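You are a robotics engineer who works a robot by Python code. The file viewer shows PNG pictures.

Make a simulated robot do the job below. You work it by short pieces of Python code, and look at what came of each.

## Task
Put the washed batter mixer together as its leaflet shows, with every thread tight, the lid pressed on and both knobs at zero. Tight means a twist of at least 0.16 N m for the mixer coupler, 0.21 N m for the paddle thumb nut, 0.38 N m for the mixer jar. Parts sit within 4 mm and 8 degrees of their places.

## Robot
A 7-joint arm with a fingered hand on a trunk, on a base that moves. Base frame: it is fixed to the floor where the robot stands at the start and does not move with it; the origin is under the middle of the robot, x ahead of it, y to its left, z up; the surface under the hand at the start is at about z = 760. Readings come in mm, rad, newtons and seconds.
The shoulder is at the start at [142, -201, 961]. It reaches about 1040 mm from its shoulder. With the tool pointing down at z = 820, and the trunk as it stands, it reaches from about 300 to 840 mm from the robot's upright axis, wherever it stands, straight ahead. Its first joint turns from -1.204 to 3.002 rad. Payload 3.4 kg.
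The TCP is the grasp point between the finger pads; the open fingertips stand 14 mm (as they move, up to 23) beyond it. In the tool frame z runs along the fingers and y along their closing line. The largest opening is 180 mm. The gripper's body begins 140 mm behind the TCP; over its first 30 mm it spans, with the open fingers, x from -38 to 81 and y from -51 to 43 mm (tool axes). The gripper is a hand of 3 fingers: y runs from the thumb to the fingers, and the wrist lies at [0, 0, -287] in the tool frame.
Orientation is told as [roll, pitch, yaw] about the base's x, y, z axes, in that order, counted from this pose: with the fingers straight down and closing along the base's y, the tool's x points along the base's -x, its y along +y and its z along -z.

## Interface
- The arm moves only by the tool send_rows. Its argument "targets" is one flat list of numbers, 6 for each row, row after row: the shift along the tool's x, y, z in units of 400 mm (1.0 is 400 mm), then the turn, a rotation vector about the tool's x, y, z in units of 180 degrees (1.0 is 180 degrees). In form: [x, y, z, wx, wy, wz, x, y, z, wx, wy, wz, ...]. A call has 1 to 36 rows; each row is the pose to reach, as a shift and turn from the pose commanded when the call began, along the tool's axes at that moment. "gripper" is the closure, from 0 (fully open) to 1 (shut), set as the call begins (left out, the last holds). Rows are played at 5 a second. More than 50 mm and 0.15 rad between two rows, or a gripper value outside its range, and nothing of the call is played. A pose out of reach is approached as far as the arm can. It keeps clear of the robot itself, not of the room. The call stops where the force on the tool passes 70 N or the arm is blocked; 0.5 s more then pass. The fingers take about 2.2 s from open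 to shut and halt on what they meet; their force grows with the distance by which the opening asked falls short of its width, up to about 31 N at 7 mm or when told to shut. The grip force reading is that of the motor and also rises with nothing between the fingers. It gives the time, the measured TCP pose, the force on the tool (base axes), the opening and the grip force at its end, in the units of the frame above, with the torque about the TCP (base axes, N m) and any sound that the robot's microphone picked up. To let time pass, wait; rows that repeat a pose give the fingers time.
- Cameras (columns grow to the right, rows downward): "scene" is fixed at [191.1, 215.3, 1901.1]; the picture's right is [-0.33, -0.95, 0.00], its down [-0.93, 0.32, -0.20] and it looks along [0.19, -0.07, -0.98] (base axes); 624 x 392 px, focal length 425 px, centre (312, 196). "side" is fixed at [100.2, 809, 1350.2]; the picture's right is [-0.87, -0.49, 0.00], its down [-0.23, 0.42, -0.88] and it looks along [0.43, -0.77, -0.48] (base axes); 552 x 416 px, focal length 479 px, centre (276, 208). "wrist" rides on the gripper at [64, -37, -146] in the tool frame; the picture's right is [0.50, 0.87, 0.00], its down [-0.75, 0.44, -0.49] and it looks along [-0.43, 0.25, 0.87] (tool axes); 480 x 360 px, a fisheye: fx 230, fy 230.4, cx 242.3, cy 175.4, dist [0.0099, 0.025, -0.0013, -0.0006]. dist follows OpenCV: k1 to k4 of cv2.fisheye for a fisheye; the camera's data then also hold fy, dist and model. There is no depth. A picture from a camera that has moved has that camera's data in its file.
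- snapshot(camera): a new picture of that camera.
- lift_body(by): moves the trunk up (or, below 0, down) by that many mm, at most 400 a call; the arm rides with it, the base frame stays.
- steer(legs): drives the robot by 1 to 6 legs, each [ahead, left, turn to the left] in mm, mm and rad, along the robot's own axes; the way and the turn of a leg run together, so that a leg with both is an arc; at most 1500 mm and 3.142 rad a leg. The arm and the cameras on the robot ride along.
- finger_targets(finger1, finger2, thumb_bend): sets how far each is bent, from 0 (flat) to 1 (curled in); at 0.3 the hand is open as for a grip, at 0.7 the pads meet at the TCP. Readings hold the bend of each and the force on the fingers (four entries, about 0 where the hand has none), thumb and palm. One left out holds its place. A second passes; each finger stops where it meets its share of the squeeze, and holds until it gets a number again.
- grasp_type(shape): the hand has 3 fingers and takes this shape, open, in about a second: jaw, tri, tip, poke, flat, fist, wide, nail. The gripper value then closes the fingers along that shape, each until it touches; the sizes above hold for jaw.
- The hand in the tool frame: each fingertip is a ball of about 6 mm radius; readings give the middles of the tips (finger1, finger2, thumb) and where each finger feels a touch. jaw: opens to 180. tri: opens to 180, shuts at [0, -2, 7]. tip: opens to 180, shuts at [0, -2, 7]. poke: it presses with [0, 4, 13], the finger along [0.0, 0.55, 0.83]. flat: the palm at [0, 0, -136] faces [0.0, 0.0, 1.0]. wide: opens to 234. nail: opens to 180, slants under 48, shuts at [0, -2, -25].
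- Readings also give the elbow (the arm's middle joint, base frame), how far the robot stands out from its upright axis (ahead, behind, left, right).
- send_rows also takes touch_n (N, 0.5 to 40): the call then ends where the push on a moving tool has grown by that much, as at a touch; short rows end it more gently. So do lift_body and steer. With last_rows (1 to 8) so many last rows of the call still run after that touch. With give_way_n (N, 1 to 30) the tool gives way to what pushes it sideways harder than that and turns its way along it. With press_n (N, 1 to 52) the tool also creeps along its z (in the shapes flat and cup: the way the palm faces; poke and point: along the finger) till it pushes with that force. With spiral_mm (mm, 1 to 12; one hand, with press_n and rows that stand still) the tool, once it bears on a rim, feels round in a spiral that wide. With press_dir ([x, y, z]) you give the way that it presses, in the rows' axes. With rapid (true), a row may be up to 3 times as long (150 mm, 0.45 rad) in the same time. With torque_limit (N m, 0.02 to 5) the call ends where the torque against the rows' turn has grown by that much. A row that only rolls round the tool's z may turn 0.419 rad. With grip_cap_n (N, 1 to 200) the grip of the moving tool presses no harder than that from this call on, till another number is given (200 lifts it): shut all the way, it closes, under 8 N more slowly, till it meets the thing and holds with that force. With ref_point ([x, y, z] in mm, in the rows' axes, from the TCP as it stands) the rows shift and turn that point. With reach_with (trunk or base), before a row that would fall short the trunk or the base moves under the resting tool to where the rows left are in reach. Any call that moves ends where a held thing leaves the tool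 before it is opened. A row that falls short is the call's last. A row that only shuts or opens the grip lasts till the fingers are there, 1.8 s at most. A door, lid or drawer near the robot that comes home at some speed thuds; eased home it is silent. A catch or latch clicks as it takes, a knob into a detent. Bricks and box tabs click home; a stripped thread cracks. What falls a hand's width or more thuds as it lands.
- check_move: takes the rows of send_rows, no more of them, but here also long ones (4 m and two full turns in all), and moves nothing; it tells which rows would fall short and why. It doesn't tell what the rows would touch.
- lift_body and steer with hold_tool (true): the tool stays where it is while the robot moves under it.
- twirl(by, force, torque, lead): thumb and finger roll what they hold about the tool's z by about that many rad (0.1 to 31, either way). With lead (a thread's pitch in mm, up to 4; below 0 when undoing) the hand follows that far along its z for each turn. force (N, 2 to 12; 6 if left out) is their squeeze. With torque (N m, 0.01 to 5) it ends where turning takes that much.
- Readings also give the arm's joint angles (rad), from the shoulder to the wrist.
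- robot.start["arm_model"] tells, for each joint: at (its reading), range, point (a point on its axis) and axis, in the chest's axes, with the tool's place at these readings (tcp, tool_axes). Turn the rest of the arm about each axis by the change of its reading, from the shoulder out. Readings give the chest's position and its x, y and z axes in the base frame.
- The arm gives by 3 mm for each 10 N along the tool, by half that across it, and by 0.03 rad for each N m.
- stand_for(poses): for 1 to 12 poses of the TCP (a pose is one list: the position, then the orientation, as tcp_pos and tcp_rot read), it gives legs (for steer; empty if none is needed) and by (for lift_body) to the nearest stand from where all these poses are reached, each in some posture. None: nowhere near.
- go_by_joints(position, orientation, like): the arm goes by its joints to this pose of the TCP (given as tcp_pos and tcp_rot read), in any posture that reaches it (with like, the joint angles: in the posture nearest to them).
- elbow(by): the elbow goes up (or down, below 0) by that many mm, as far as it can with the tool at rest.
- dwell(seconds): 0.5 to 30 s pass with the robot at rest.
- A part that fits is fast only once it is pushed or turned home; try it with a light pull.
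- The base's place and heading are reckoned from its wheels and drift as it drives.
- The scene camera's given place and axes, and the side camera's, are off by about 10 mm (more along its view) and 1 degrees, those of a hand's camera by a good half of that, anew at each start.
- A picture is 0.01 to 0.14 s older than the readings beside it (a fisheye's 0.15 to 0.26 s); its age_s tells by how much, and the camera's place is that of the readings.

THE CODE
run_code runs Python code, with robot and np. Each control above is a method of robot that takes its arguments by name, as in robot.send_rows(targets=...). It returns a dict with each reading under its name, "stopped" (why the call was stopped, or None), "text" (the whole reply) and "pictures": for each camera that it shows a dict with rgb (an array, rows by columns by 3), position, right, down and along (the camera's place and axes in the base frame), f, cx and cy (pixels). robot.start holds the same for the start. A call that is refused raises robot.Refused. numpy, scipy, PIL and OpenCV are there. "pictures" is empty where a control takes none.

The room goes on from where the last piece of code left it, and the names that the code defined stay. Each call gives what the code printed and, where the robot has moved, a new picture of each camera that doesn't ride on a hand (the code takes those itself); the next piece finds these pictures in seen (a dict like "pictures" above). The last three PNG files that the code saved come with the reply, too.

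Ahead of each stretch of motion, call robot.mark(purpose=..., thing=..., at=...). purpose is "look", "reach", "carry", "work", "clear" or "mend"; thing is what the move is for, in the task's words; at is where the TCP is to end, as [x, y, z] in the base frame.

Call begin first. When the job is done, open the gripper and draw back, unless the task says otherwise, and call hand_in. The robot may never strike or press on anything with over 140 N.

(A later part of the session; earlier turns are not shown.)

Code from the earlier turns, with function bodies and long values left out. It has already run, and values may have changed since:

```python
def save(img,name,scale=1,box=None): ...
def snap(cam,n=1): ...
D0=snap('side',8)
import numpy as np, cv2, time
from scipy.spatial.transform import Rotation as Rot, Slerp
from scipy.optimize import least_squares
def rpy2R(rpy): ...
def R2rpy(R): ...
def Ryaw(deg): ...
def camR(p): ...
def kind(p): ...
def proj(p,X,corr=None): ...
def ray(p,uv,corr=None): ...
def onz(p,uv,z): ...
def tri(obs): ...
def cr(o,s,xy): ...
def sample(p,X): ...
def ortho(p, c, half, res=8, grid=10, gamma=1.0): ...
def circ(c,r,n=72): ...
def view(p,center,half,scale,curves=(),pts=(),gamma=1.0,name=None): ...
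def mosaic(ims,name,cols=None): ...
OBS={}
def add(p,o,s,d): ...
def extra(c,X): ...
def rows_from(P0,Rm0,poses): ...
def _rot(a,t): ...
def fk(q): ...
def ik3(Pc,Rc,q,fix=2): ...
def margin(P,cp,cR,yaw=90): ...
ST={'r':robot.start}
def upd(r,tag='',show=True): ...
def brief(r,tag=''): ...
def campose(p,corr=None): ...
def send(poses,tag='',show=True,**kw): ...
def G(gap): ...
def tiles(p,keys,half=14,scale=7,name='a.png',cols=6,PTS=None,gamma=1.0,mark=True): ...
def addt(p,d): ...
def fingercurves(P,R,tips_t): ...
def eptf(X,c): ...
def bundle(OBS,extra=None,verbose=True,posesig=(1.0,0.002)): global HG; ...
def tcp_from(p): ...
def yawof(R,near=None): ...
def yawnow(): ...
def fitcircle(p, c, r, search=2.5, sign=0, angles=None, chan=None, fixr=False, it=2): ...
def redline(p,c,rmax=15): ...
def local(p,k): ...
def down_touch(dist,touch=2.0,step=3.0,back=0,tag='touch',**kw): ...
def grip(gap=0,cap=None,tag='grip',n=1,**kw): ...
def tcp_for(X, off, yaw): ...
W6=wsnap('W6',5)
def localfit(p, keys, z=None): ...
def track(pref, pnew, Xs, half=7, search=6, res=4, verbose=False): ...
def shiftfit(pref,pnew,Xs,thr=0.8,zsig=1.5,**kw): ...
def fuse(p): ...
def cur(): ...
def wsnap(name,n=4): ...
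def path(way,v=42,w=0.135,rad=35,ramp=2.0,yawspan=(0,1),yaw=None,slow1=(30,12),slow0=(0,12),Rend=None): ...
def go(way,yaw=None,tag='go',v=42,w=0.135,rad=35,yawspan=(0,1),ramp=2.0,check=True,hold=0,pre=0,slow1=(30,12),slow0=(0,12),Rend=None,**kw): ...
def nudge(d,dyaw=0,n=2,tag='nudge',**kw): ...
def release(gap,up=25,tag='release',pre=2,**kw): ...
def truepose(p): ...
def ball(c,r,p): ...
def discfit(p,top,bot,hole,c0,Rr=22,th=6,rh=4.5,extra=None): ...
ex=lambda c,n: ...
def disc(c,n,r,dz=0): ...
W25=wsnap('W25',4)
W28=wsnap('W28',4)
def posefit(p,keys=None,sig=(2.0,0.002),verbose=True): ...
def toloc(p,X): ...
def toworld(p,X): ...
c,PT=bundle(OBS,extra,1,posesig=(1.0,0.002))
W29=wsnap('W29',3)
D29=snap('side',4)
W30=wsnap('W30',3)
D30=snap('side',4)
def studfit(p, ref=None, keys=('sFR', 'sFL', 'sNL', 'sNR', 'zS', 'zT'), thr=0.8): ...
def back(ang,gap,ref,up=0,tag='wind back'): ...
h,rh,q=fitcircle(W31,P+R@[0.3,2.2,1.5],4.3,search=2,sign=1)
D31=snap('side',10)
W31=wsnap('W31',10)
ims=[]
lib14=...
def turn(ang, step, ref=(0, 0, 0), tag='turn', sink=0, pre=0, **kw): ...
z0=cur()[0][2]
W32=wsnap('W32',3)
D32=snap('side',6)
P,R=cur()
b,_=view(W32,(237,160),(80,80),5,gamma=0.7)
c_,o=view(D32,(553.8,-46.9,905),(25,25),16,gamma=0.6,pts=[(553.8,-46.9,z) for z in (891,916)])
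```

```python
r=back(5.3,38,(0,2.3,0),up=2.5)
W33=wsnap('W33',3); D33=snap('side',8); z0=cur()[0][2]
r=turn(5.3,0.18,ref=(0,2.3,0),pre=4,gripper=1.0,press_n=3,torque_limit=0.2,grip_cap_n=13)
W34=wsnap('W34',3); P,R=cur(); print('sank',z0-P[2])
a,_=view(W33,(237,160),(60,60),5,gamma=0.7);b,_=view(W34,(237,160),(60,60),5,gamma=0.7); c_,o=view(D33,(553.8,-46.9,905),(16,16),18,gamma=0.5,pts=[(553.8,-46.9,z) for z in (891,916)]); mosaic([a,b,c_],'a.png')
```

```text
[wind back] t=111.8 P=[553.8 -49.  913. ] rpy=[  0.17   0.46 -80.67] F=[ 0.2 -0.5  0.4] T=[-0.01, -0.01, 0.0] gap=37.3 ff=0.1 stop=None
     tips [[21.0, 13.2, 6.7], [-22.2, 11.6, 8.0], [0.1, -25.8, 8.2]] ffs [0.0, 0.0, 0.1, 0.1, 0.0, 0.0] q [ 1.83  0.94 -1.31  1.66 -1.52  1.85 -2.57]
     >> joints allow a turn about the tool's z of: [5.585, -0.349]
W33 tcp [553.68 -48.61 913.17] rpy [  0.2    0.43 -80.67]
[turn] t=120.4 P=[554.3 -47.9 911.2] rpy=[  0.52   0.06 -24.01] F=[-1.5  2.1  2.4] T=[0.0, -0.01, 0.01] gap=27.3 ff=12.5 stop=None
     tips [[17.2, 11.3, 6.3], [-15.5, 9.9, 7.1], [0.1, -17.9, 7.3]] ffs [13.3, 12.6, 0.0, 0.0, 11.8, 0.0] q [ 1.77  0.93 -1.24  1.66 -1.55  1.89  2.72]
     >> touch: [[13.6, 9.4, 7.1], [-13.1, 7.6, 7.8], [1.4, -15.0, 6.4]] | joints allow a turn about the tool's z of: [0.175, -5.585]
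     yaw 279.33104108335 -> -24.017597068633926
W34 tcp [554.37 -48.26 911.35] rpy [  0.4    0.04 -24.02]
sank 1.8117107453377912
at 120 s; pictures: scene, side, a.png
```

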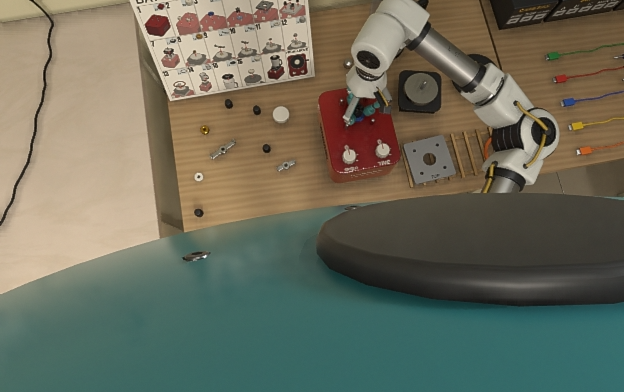

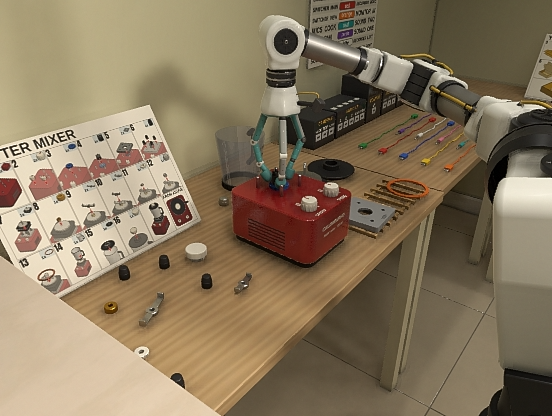

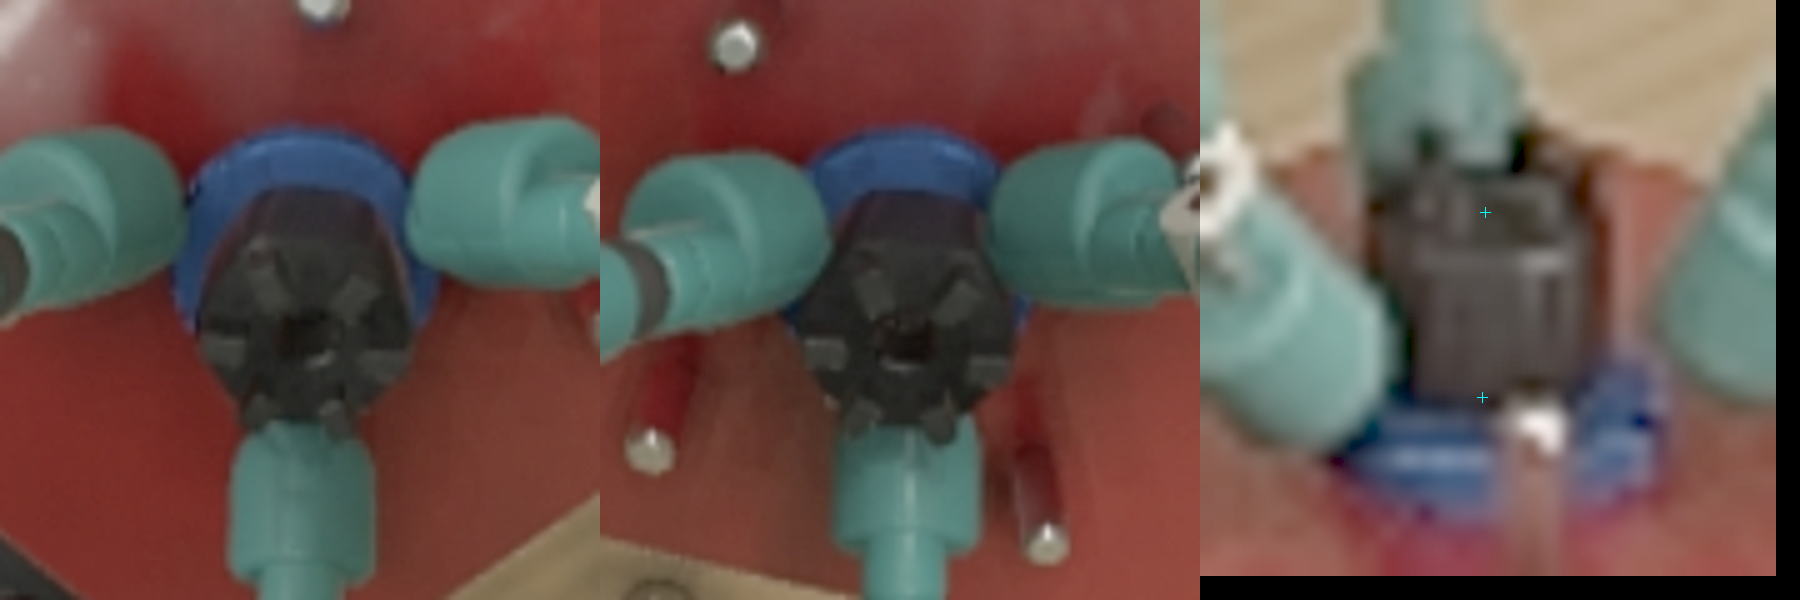

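```python
r=back(5.4,38,(0,2.3,0),up=2.0)
W35=wsnap('W35',3); D35=snap('side',8); z0=cur()[0][2]
r=turn(5.4,0.2,ref=(0,2.3,0),pre=4,gripper=1.0,press_n=2.5,torque_limit=0.16,grip_cap_n=13)
W36=wsnap('W36',3); P,R=cur(); print('sank',z0-P[2])
a,_=view(W35,(237,160),(60,60),5,gamma=0.7);b,_=view(W36,(237,160),(60,60),5,gamma=0.7); c_,o=view(D35,(553.8,-46.9,905),(16,16),18,gamma=0.5,pts=[(553.8,-46.9,z) for z in (891,916)]); mosaic([a,b,c_],'a.png')
```

```text
[wind back] t=125.3 P=[553.9 -47.5 912.4] rpy=[  0.06   0.17 -74.71] F=[-0.6 -0.2  1.1] T=[0.02, 0.04, 0.03] gap=38.1 ff=0.1 stop=None
     tips [[21.6, 13.2, 7.0], [-21.4, 13.5, 7.7], [0.2, -25.1, 6.8]] ffs [0.0, 0.0, 0.1, 0.0, 0.1, 0.1] q [ 1.82  0.94 -1.32  1.66 -1.52  1.85 -2.68]
     >> joints allow a turn about the tool's z of: [5.585, -0.175]
W35 tcp [554.22 -47.65 912.74] rpy [  0.08   0.2  -74.68]
[turn] t=131.3 P=[557.1 -47.8 910.8] rpy=[  0.17  -0.17 116.71] F=[-0.5 -2.6  1.9] T=[0.01, 0.04, 0.26] gap=26.8 ff=13.3 stop=stopped in row 20: the torque grew by the amount asked; the commanded pose is now the measured one
     tips [[16.9, 6.7, 6.0], [-16.0, 14.7, 6.5], [0.3, -16.9, 5.7]] ffs [14.4, 17.0, 0.1, 0.0, 10.3, 0.0] q [ 1.79  0.92 -1.28  1.64 -1.54  1.87  0.26]
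     >> touch: [[13.5, 7.5, 6.2], [-13.1, 13.1, 6.5], [-0.1, -13.1, 6.3]] | joints allow a turn about the tool's z of: [2.618, -3.142] | stopped in row 20: the torque grew by the amount asked; the commanded pose is now the measured one
     yaw 285.31599492855787 -> 116.83654928438298
W36 tcp [556.96 -47.54 910.83] rpy [  0.34  -0.16 116.84]
sank 1.9098586131278807
at 131 s; pictures: scene, side, a.png
```

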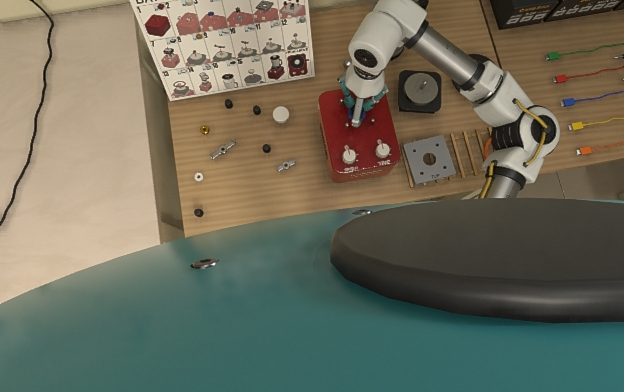

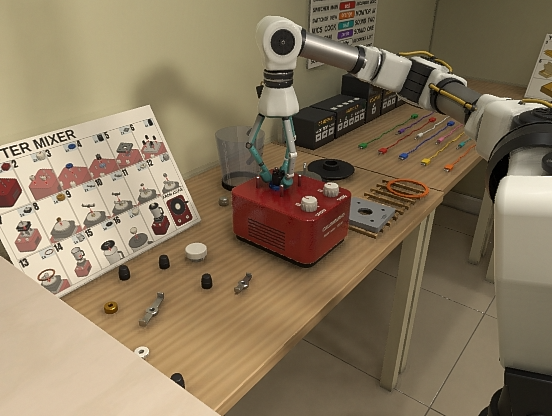

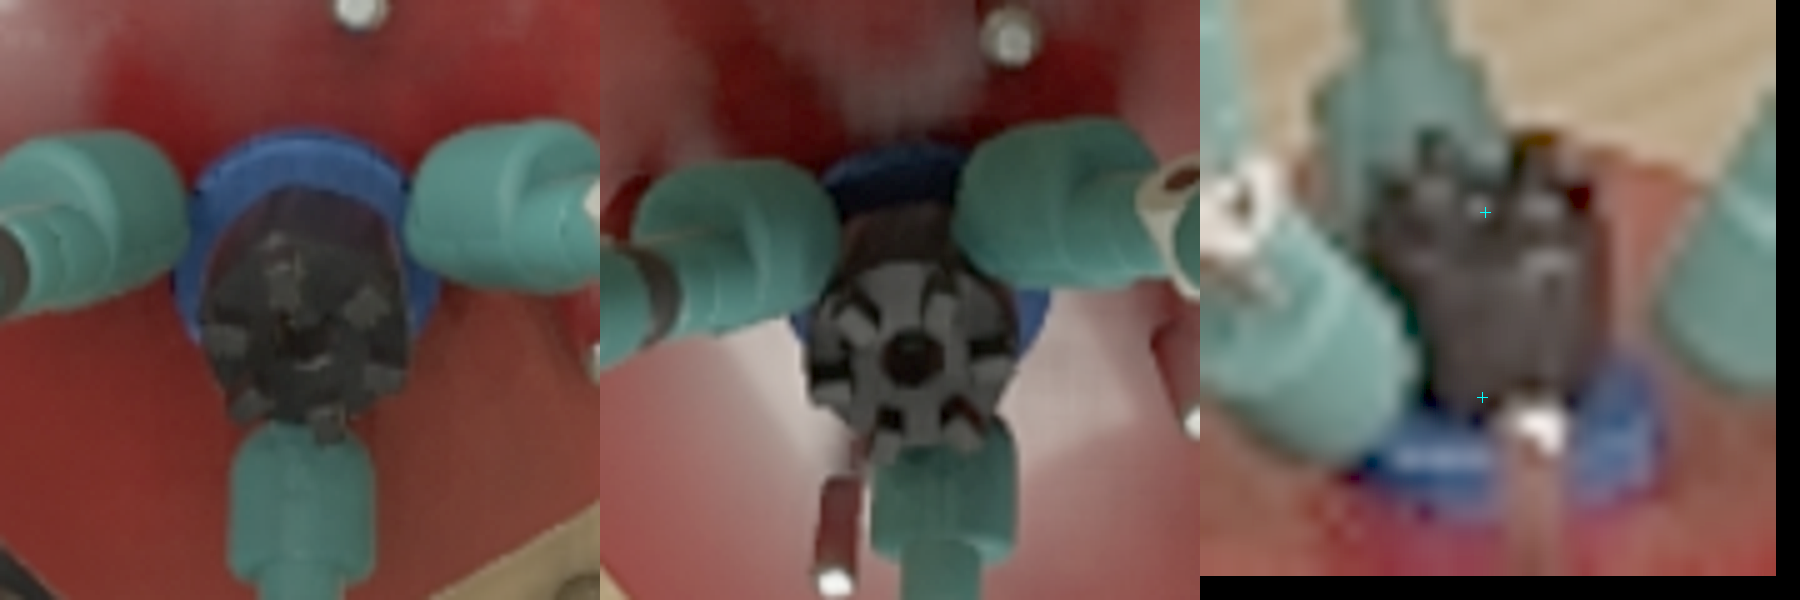

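```python
pc=np.mean([PT['hFR'],PT['hNL']],0); print(pc,PT['hC'])
a=ortho(W6,toloc(W6,pc),90,res=5); b=ortho(W25,toloc(W25,pc),90,res=5); mosaic([a,b],'a.png')
a,o=view(D0,pc,(45,30),14,pts=[pc,PT['hNL'],PT['hNR']]); print(o); b,o=view(W28,toloc(W28,pc),(45,30),10); mosaic([a],'b.png')
```

```text
[ 401.39 -214.23  784.1 ] [ 401.17 -214.26  783.52]
(320, 181)
at 131 s; pictures: a.png, b.png
```

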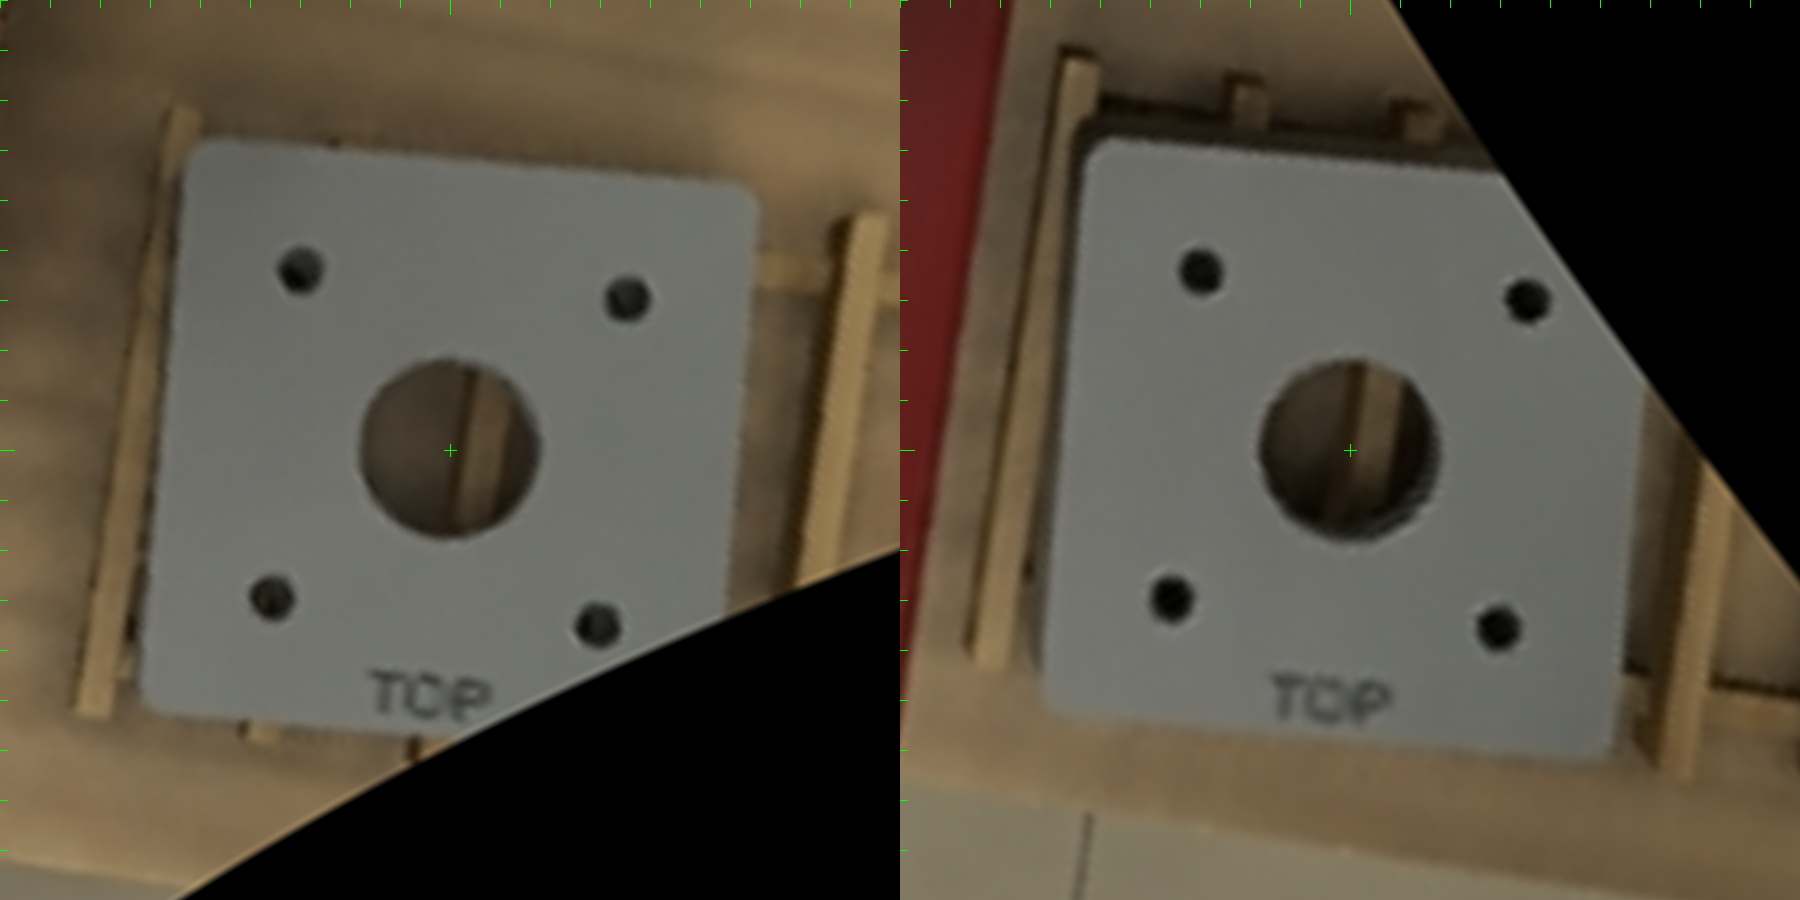

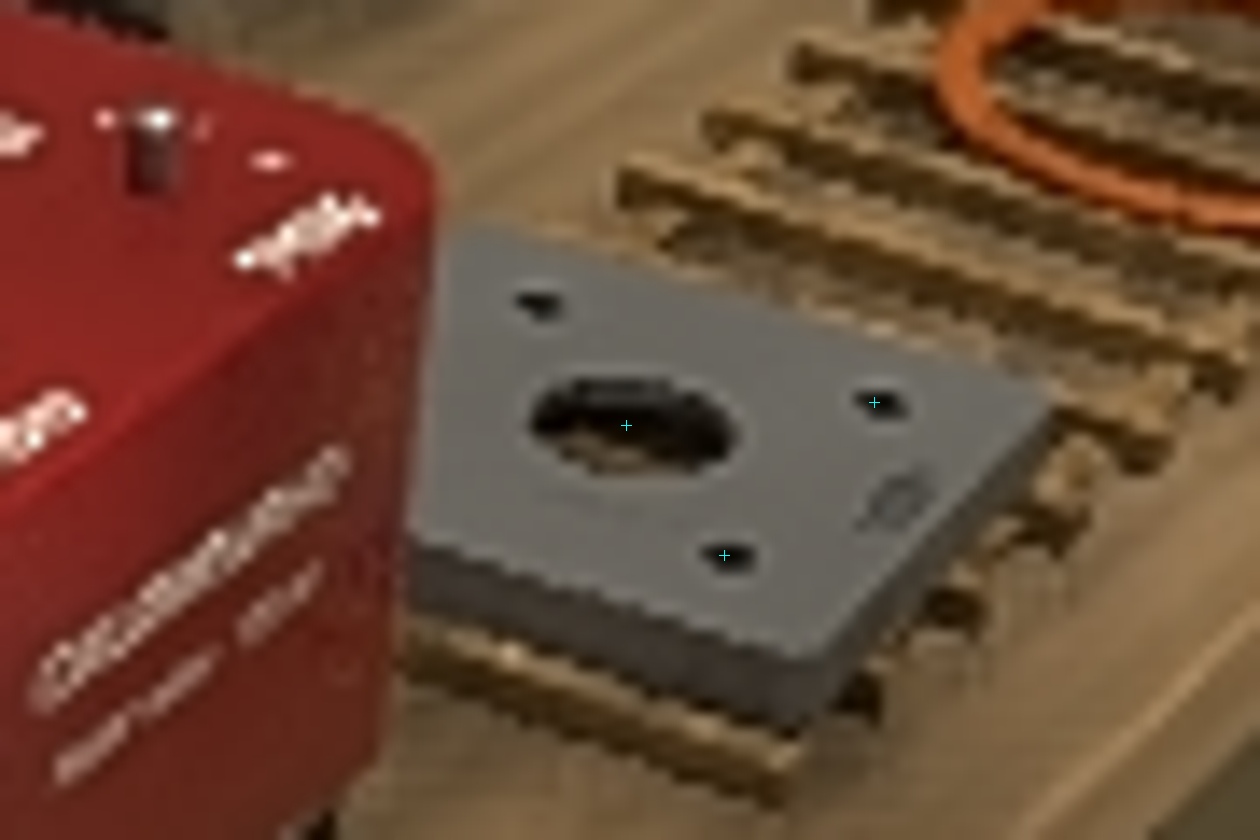

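```python
robot.mark(purpose='clear',thing='mixer coupler',at=[535,-75,950])
P,R=cur()
r=go([(P[0]-1,P[1],945),(535,-75,950)],pre=2,v=35,rad=14,slow0=(14,12),slow1=(0,12),gripper=G(40),grip_cap_n=200,tag='clear')
W37=wsnap('W37',3); D37=snap('side',6)
pa=-5.0
tp=pc[:2]+11*np.array([np.cos(np.radians(45+pa)),np.sin(np.radians(45+pa))]); print(tp)
robot.mark(purpose='reach',thing='plate',at=[float(tp[0]),float(tp[1]),786])
r=go([(tp[0],tp[1],945),(tp[0],tp[1],808)],yaw=135+pa,rad=45,slow1=(10,15),yawspan=(0,0.5),gripper=G(156),tag='over plate')
W38=wsnap('W38',4)
a,_=view(W37,(237,120),(100,100),4,gamma=0.7); c_,o=view(D37,(553.8,-46.9,905),(22,22),18,gamma=0.5); mosaic([a,c_],'a.png')
view(W38,(240,180),(240,180),3,pts=[PT[k] for k in PT],name='b.png');
```

```text
[clear] t=134.4 P=[536.5 -72.9 950.5] rpy=[ -0.17   0.11 117.17] F=[ 0.7  0.4 -0.5] T=[-0.01, -0.02, 0.0] gap=39.7 ff=0.1 stop=None
     tips [[23.2, 13.2, 7.7], [-22.5, 13.0, 8.0], [0.4, -27.2, 7.0]] ffs [0.0, 0.0, 0.1, 0.0, 0.0, 0.0] q [ 1.93  1.   -1.38  1.68 -1.46  1.89  0.23]
     >> joints allow a turn about the tool's z of: [2.793, -3.142]
W37 tcp [536.05 -73.19 950.13] rpy [ -0.18   0.19 117.16]
[ 409.82 -207.16]
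[over plate] t=137.0 P=[ 408.6 -207.9  809.2] rpy=[  0.11   0.   129.95] F=[-0.3  0.7 -0.9] T=[-0.03, -0.02, 0.0] gap=157.5 ff=0.1 stop=None
     tips [[72.7, 42.6, 8.2], [-72.9, 43.2, 6.4], [0.6, -84.9, 8.1]] ffs [0.1, 0.0, 0.0, 0.0, 0.0, 0.1] q [ 1.66  1.56 -1.42  2.02 -1.56  1.61 -0.24]
     >> joints allow a turn about the tool's z of: [3.142, -2.618]
W38 tcp [ 408.48 -207.52  808.84] rpy [  0.07   0.04 129.91]
b.png origin (0, 0) scale 3
at 137 s; pictures: scene, side, a.png, b.png
```

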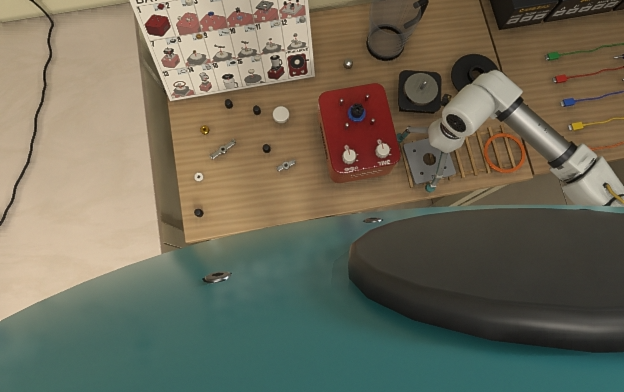

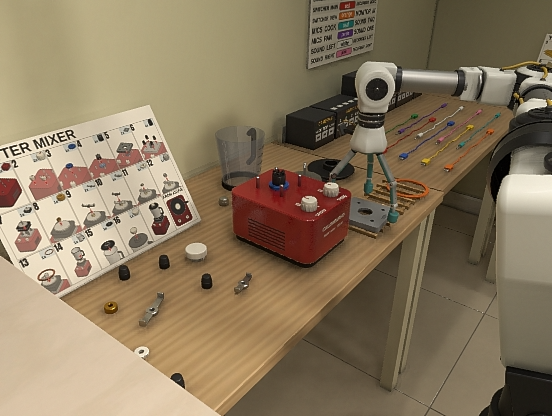

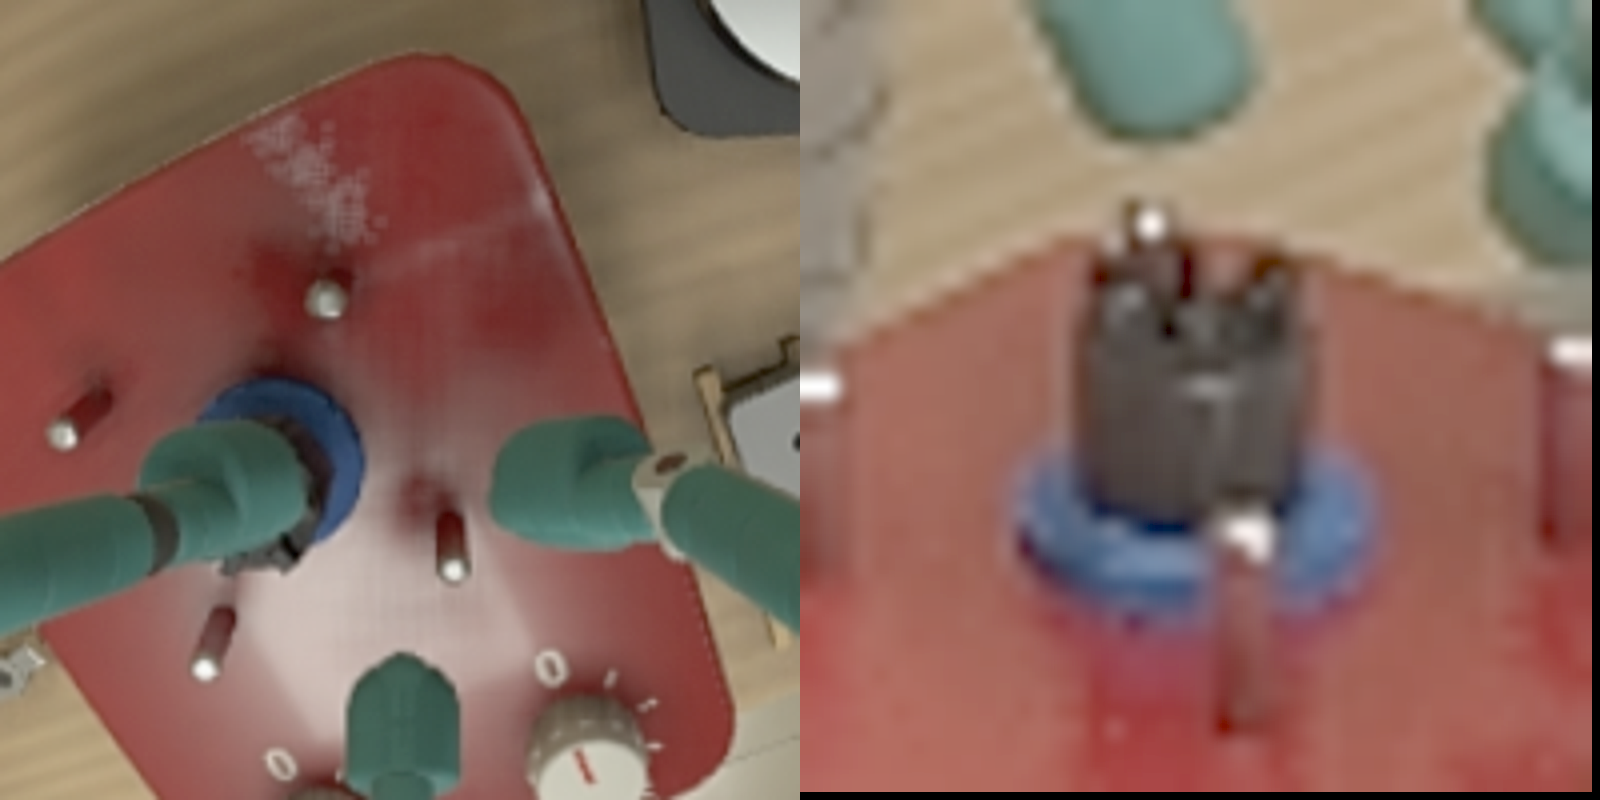

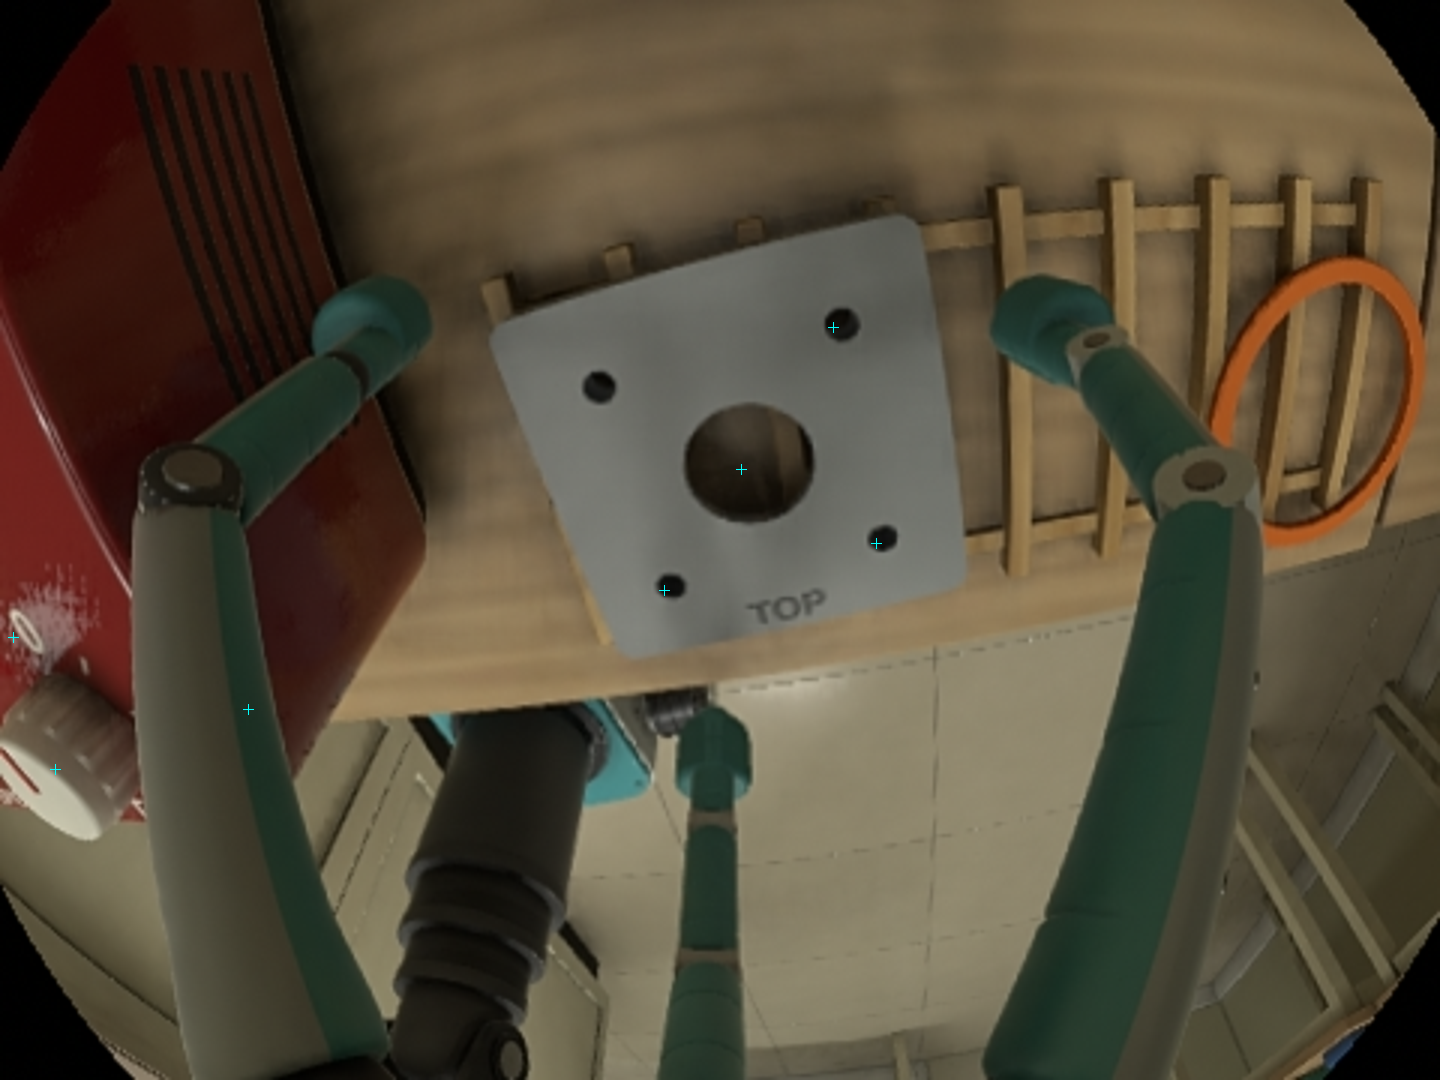

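```python
SP=np.mean([np.linalg.norm(PT[a]-PT[b]) for a,b in (('sFL','sFR'),('sNL','sNR'),('sFL','sNL'),('sFR','sNR'))]); print('stud spacing',SP, 'plate',np.linalg.norm(PT['hFR']-PT['hNR']),np.linalg.norm(PT['hNL']-PT['hNR']))
def sq(c,a,s=SP):
    return np.array([c+_rot(np.array([0,0,1.]),np.radians(a))@np.array([sx*s/2,sy*s/2,0]) for sx,sy in ((1,1),(1,-1),(-1,-1),(-1,1))])
def platefit(p,c,a,use=(0,1,2,3),tilt=False,search=2.5,sign=1):
    uv={}
    for i,X in enumerate(sq(np.array(c,float),a)):
        if i in use:
            h,rh,q=fitcircle(p,X,4.6,search=search,sign=sign); print('  hole',i,h,round(rh,2),q)
            if q[0]>40: uv[i]=proj(p,h)
    def pts(x):
        X=sq(x[:3],x[3]); 
        return x[:3]+(X-x[:3])@Rot.from_rotvec([x[4],x[5],0]).as_matrix().T
    s=least_squares(lambda x:np.r_[np.concatenate([proj(p,pts(x)[i])-u for i,u in uv.items()])/0.15,x[4:]/(0.05 if tilt else 0.002)],np.r_[c,a,0,0],x_scale=[1,1,1,1,.01,.01])
    print('plate',s.x[:4],'tilt',np.degrees(s.x[4:]),'res',s.fun[:-2]*0.15); return s.x
x=platefit(W38,(402,-216.5,784),-5)
pc38,pa=x[:3],x[3]
tp=pc38[:2]+11*np.array([np.cos(np.radians(45+pa)),np.sin(np.radians(45+pa))]); print(tp)
zg=pc38[2]-5.3+7.6
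P,R=cur()
r=send([(np.array([tp[0],tp[1],z]),Ryaw(135+pa)) for z in (P[2]-5,zg+11,zg+6,zg+2.5,zg)],'down',touch_n=2.5)
W39=wsnap('W39',3); x=platefit(W39,pc38,pa); P,R=cur(); print('in tool',(x[:3]-P)@R, x[3]+135-yawnow())
```

```text
stud spacing 65.95463575123622 plate 65.56011970968679 65.41602431369311
  hole 0 [ 436.84 -187.15  784.  ] 4.38 (72, 72, 0.09)
  hole 1 [ 431.27 -251.88  784.  ] 4.4 (72, 72, 0.08)
  hole 2 [ 366.49 -246.19  784.  ] 4.4 (71, 72, 0.1)
  hole 3 [ 372.25 -181.53  784.  ] 4.28 (72, 72, 0.1)
plate [ 400.53 -216.36  781.32   -4.99] tilt [-0.01 -0.  ] res [-0.01 -0.05 -0.01  0.05  0.01 -0.05  0.01  0.05]
[ 408.95 -209.29]
[down] t=138.6 P=[ 409.  -208.9  783.2] rpy=[  0.11   0.   129.95] F=[-0.8  0.2 -0.5] T=[0.0, 0.01, -0.01] gap=157.5 ff=0.1 stop=None
     tips [[72.7, 42.6, 8.2], [-72.9, 43.2, 6.4], [0.6, -84.9, 8.1]] ffs [0.1, 0.0, 0.0, 0.1, 0.1, 0.0] q [ 1.62  1.56 -1.44  2.01 -1.59  1.55 -0.24]
     >> joints allow a turn about the tool's z of: [3.142, -2.618]
W39 tcp [ 409.25 -209.03  782.96] rpy [  0.01  -0.07 129.89]
  hole 0 [ 436.1  -185.56  781.32] 4.53 (72, 72, 0.09)
  hole 1 [ 430.39 -251.72  781.32] 4.52 (72, 72, 0.09)
  hole 2 [ 364.26 -245.91  781.32] 4.43 (72, 72, 0.09)
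  hole 3 [ 369.93 -179.81  781.32] 4.45 (70, 72, 0.1)
plate [ 400.68 -215.91  782.29   -4.97] tilt [ 0.02 -0.  ] res [-0.01 -0.02 -0.03  0.04  0.06  0.   -0.02 -0.03]
in tool [-0.21 10.99  0.67] 0.13970463696688284
at 139 s; pictures: scene, side
```

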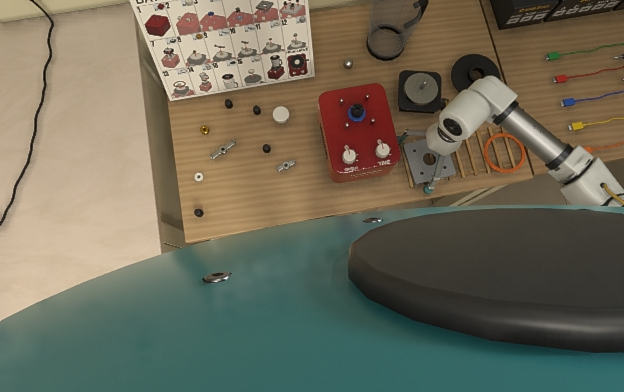

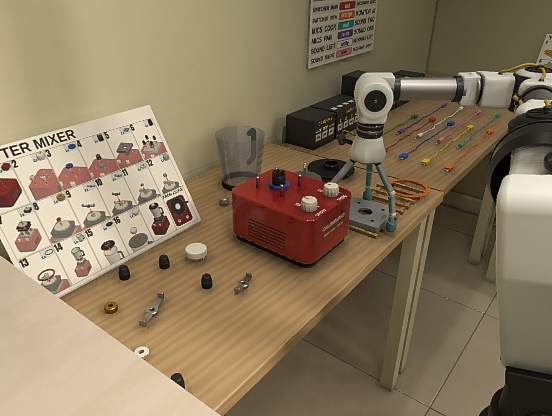

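```python
P,R=cur(); tips=W39['tips']@R.T+P; print(tips)
a=ortho(W39,(401,-230,770),100,res=5)
for t in tips:
    cv2.circle(a,(int((100-(t[1]+230))*5),int((100-(t[0]-401))*5)),32,(0,255,255),1)
b=ortho(W38,(401,-230,770),100,res=5)
for t in tips:
    cv2.circle(b,(int((100-(t[1]+230))*5),int((100-(t[0]-401))*5)),32,(0,255,255),1)
mosaic([a,b],'a.png')
```

```text
[[ 423.18 -292.12  774.68]
 [ 329.34 -180.8   776.66]
 [ 474.76 -155.03  774.83]]
at 139 s; pictures: a.png
```

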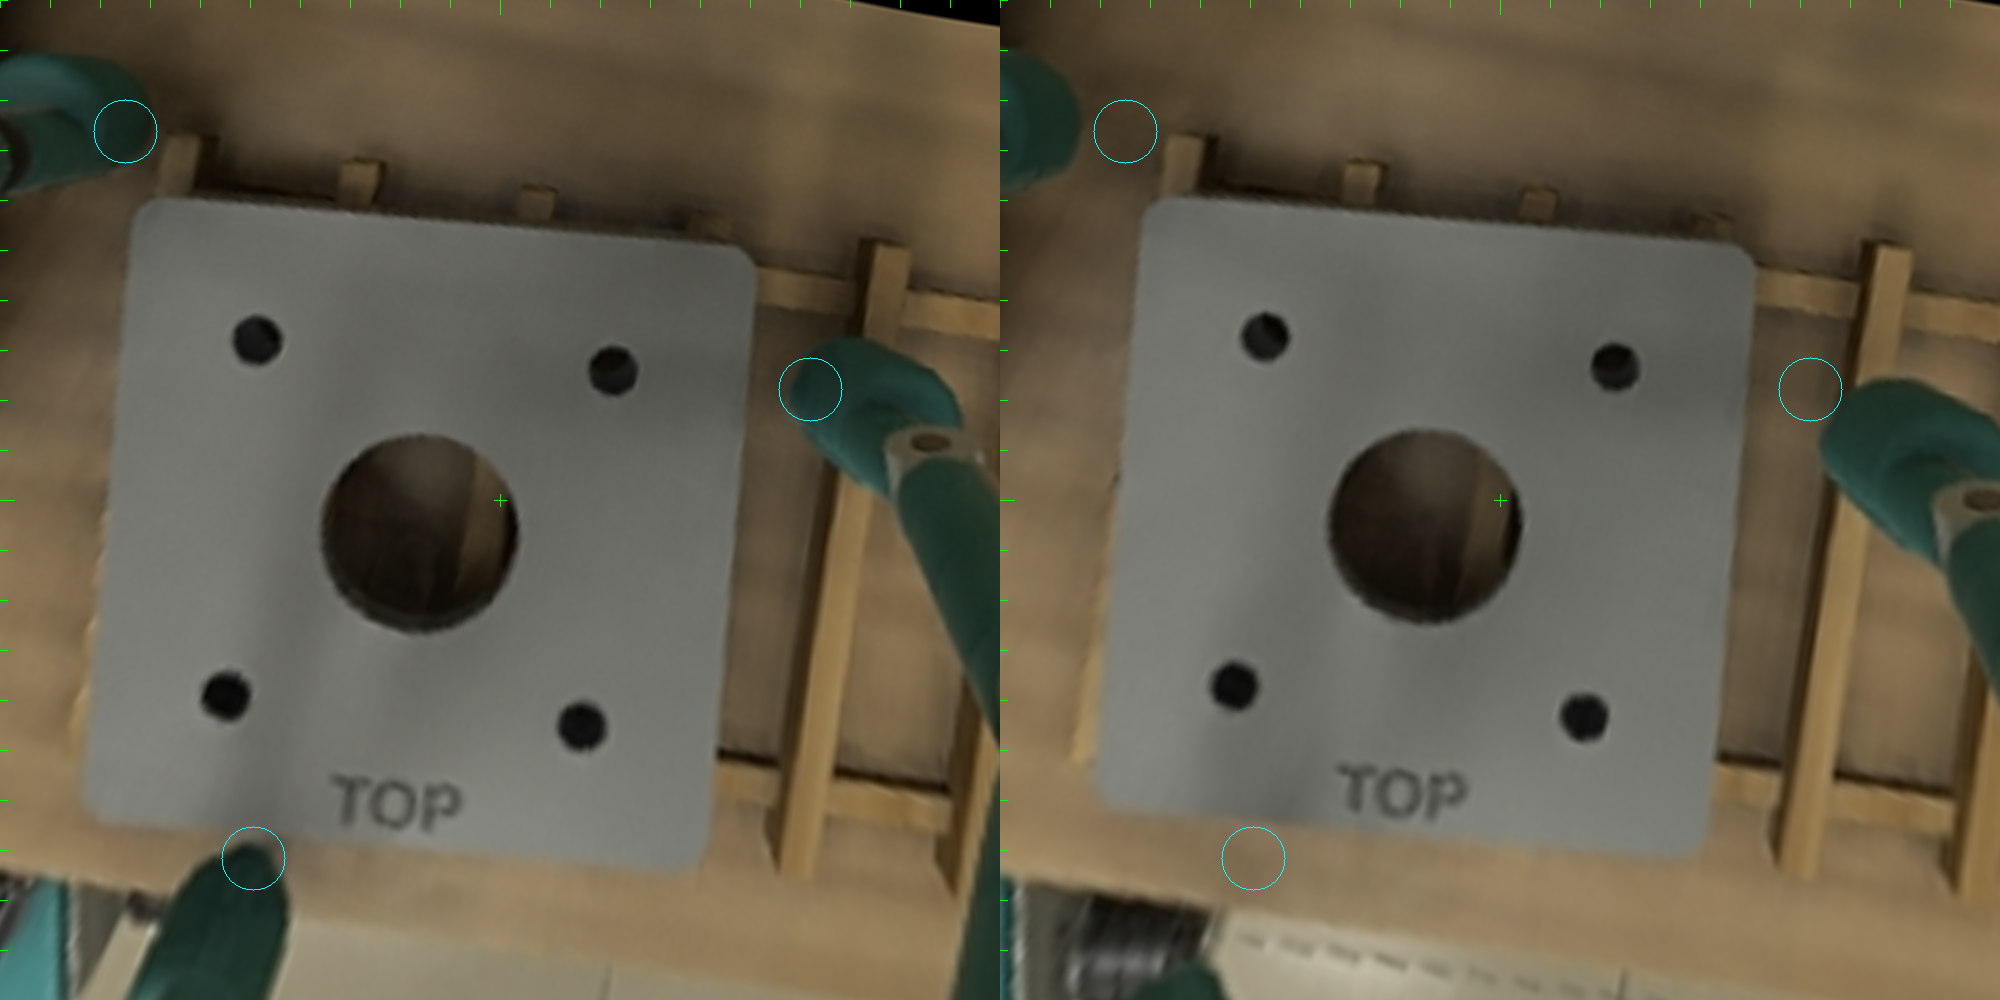

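```python
P,R=cur()
r=send([(P+[0,0,2.5],R)]*7,'grip',gripper=1.0,grip_cap_n=18)
W40=wsnap('W40',3); x=platefit(W40,x[:3],x[3],search=3.5); P,R=cur(); print('in tool',(x[:3]-P)@R, x[3]+135-yawnow())
view(W40,(240,160),(170,120),4,name='a.png');
```

```text
[grip] t=140.7 P=[ 409.2 -209.5  784. ] rpy=[  0.11   0.11 129.95] F=[ 0.9 -1.5  0.9] T=[-0.13, 0.01, 0.05] gap=124.8 ff=18.5 stop=None
     tips [[53.9, 31.0, 7.8], [-62.2, 37.9, 8.1], [-0.1, -68.6, 7.0]] ffs [10.5, 19.3, 0.0, 0.1, 15.9, 0.0] q [ 1.62  1.56 -1.44  2.01 -1.59  1.55 -0.24]
     >> mean force: [0.08, -0.19, 0.39] | touch: [[52.2, 29.3, 8.5], [-59.9, 35.7, 7.2], [-2.4, -67.0, 6.5]] | joints allow a turn about the tool's z of: [3.142, -2.618]
W40 tcp [ 409.64 -209.73  783.87] rpy [  0.1    0.18 129.91]
  hole 0 [ 436.48 -185.66  782.29] 3.86 (20, 72, 0.71)
  hole 1 [ 429.22 -250.04  782.29] 6.38 (21, 72, 1.03)
  hole 2 [ 365.09 -246.31  782.29] 3.75 (21, 72, 0.95)
  hole 3 [ 368.16 -178.37  782.29] 4.36 (72, 72, 0.1)
plate [ 399.34 -214.61  783.77   -4.81] tilt [-0. -0.] res [-0.  0.]
in tool [-2.86 11.03  0.11] 0.2767297211933908
a.png origin (70, 40) scale 4
at 141 s; pictures: scene, side, a.png
```

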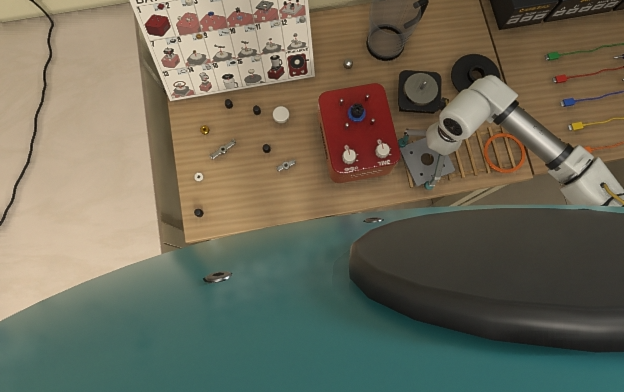

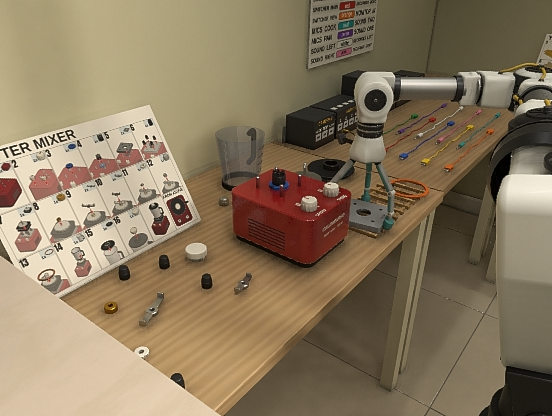

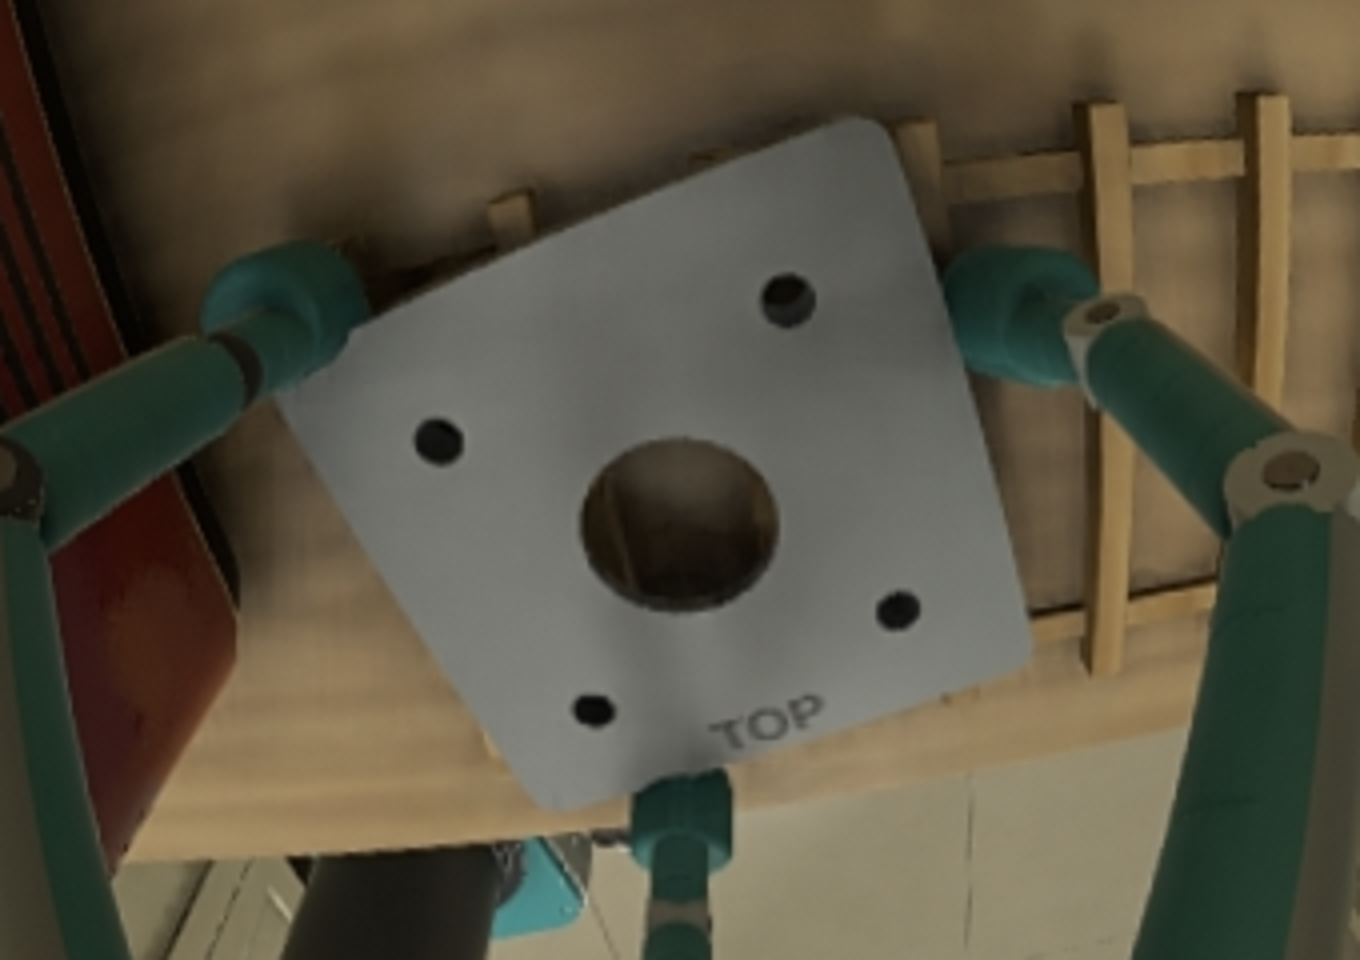

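```python
def plate_from_px(p,uvs,z):
    X=np.array([onz(p,u,z) for u in uvs]); c=X.mean(0); v=(X[0]+X[1]-X[2]-X[3]); return c,np.degrees(np.arctan2(v[1],v[0]))
c0,a0=plate_from_px(W40,[cr((70,40),4,u) for u in ((439,441),(788,300),(898,611),(594,710))],782.5)
x=platefit(W40,c0,a0,tilt=True); P,R=cur(); pt=(x[:3]-P)@R; print('in tool',pt, x[3]-yawnow()); rel=x[3]-yawnow()
robot.mark(purpose='carry',thing='plate',at=[562,-40,900])
r=go([P+[0,0,22]],v=10,slow1=(0,12),tag='lift')
W41=wsnap('W41',3); P,R=cur(); x=platefit(W41,P+R@pt,rel+yawnow(),tilt=True,search=3); print('in tool',(x[:3]-P)@R, x[3]-yawnow())
view(W41,(240,160),(170,120),4,name='a.png');
```

```text
hole 0 [ 434.33 -175.88  782.5 ] 4.53 (72, 72, 0.09)
  hole 1 [ 436.97 -242.06  782.5 ] 4.56 (72, 72, 0.1)
  hole 2 [ 370.76 -244.6   782.5 ] 4.47 (72, 72, 0.09)
  hole 3 [ 368.31 -178.46  782.5 ] 4.36 (72, 72, 0.1)
plate [ 402.88 -210.36  783.08    2.22] tilt [-0.04 -0.06] res [-0.03 -0.06 -0.    0.06  0.01 -0.03  0.03  0.03]
in tool [-3.86  5.59  0.79] -127.6921389568766
[lift] t=142.4 P=[ 410.4 -209.7  807.3] rpy=[ -0.29  -0.23 129.89] F=[-0.3  0.1 -1.9] T=[-0.01, -0.02, 0.0] gap=124.2 ff=17.6 stop=None
     tips [[51.7, 33.1, 9.0], [-64.1, 36.8, 6.9], [-0.1, -68.6, 7.0]] ffs [7.5, 20.0, 0.0, 0.1, 16.9, 0.0] q [ 1.64  1.56 -1.4   2.01 -1.56  1.6  -0.25]
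     >> touch: [[47.9, 30.3, 8.8], [-61.8, 33.7, 7.1], [-1.9, -65.3, 6.6]] | joints allow a turn about the tool's z of: [3.142, -2.618]
W41 tcp [ 409.71 -209.68  807.15] rpy [ -0.23  -0.23 130.  ]
  hole 0 [ 433.76 -175.51  806.36] 4.51 (72, 72, 0.1)
  hole 1 [ 434.35 -241.46  806.36] 4.5 (72, 72, 0.06)
  hole 2 [ 368.87 -241.77  806.36] 4.4 (70, 72, 0.11)
  hole 3 [ 367.84 -175.73  806.36] 4.5 (72, 72, 0.1)
plate [ 400.96 -208.64  805.9     0.23] tilt [ 0.91 -0.04] res [-0.03 -0.02  0.01 -0.01 -0.05  0.02  0.06  0.  ]
in tool [-6.42  6.04  1.26] -129.7729754436513
a.png origin (70, 40) scale 4
at 142 s; pictures: scene, side, a.png
```

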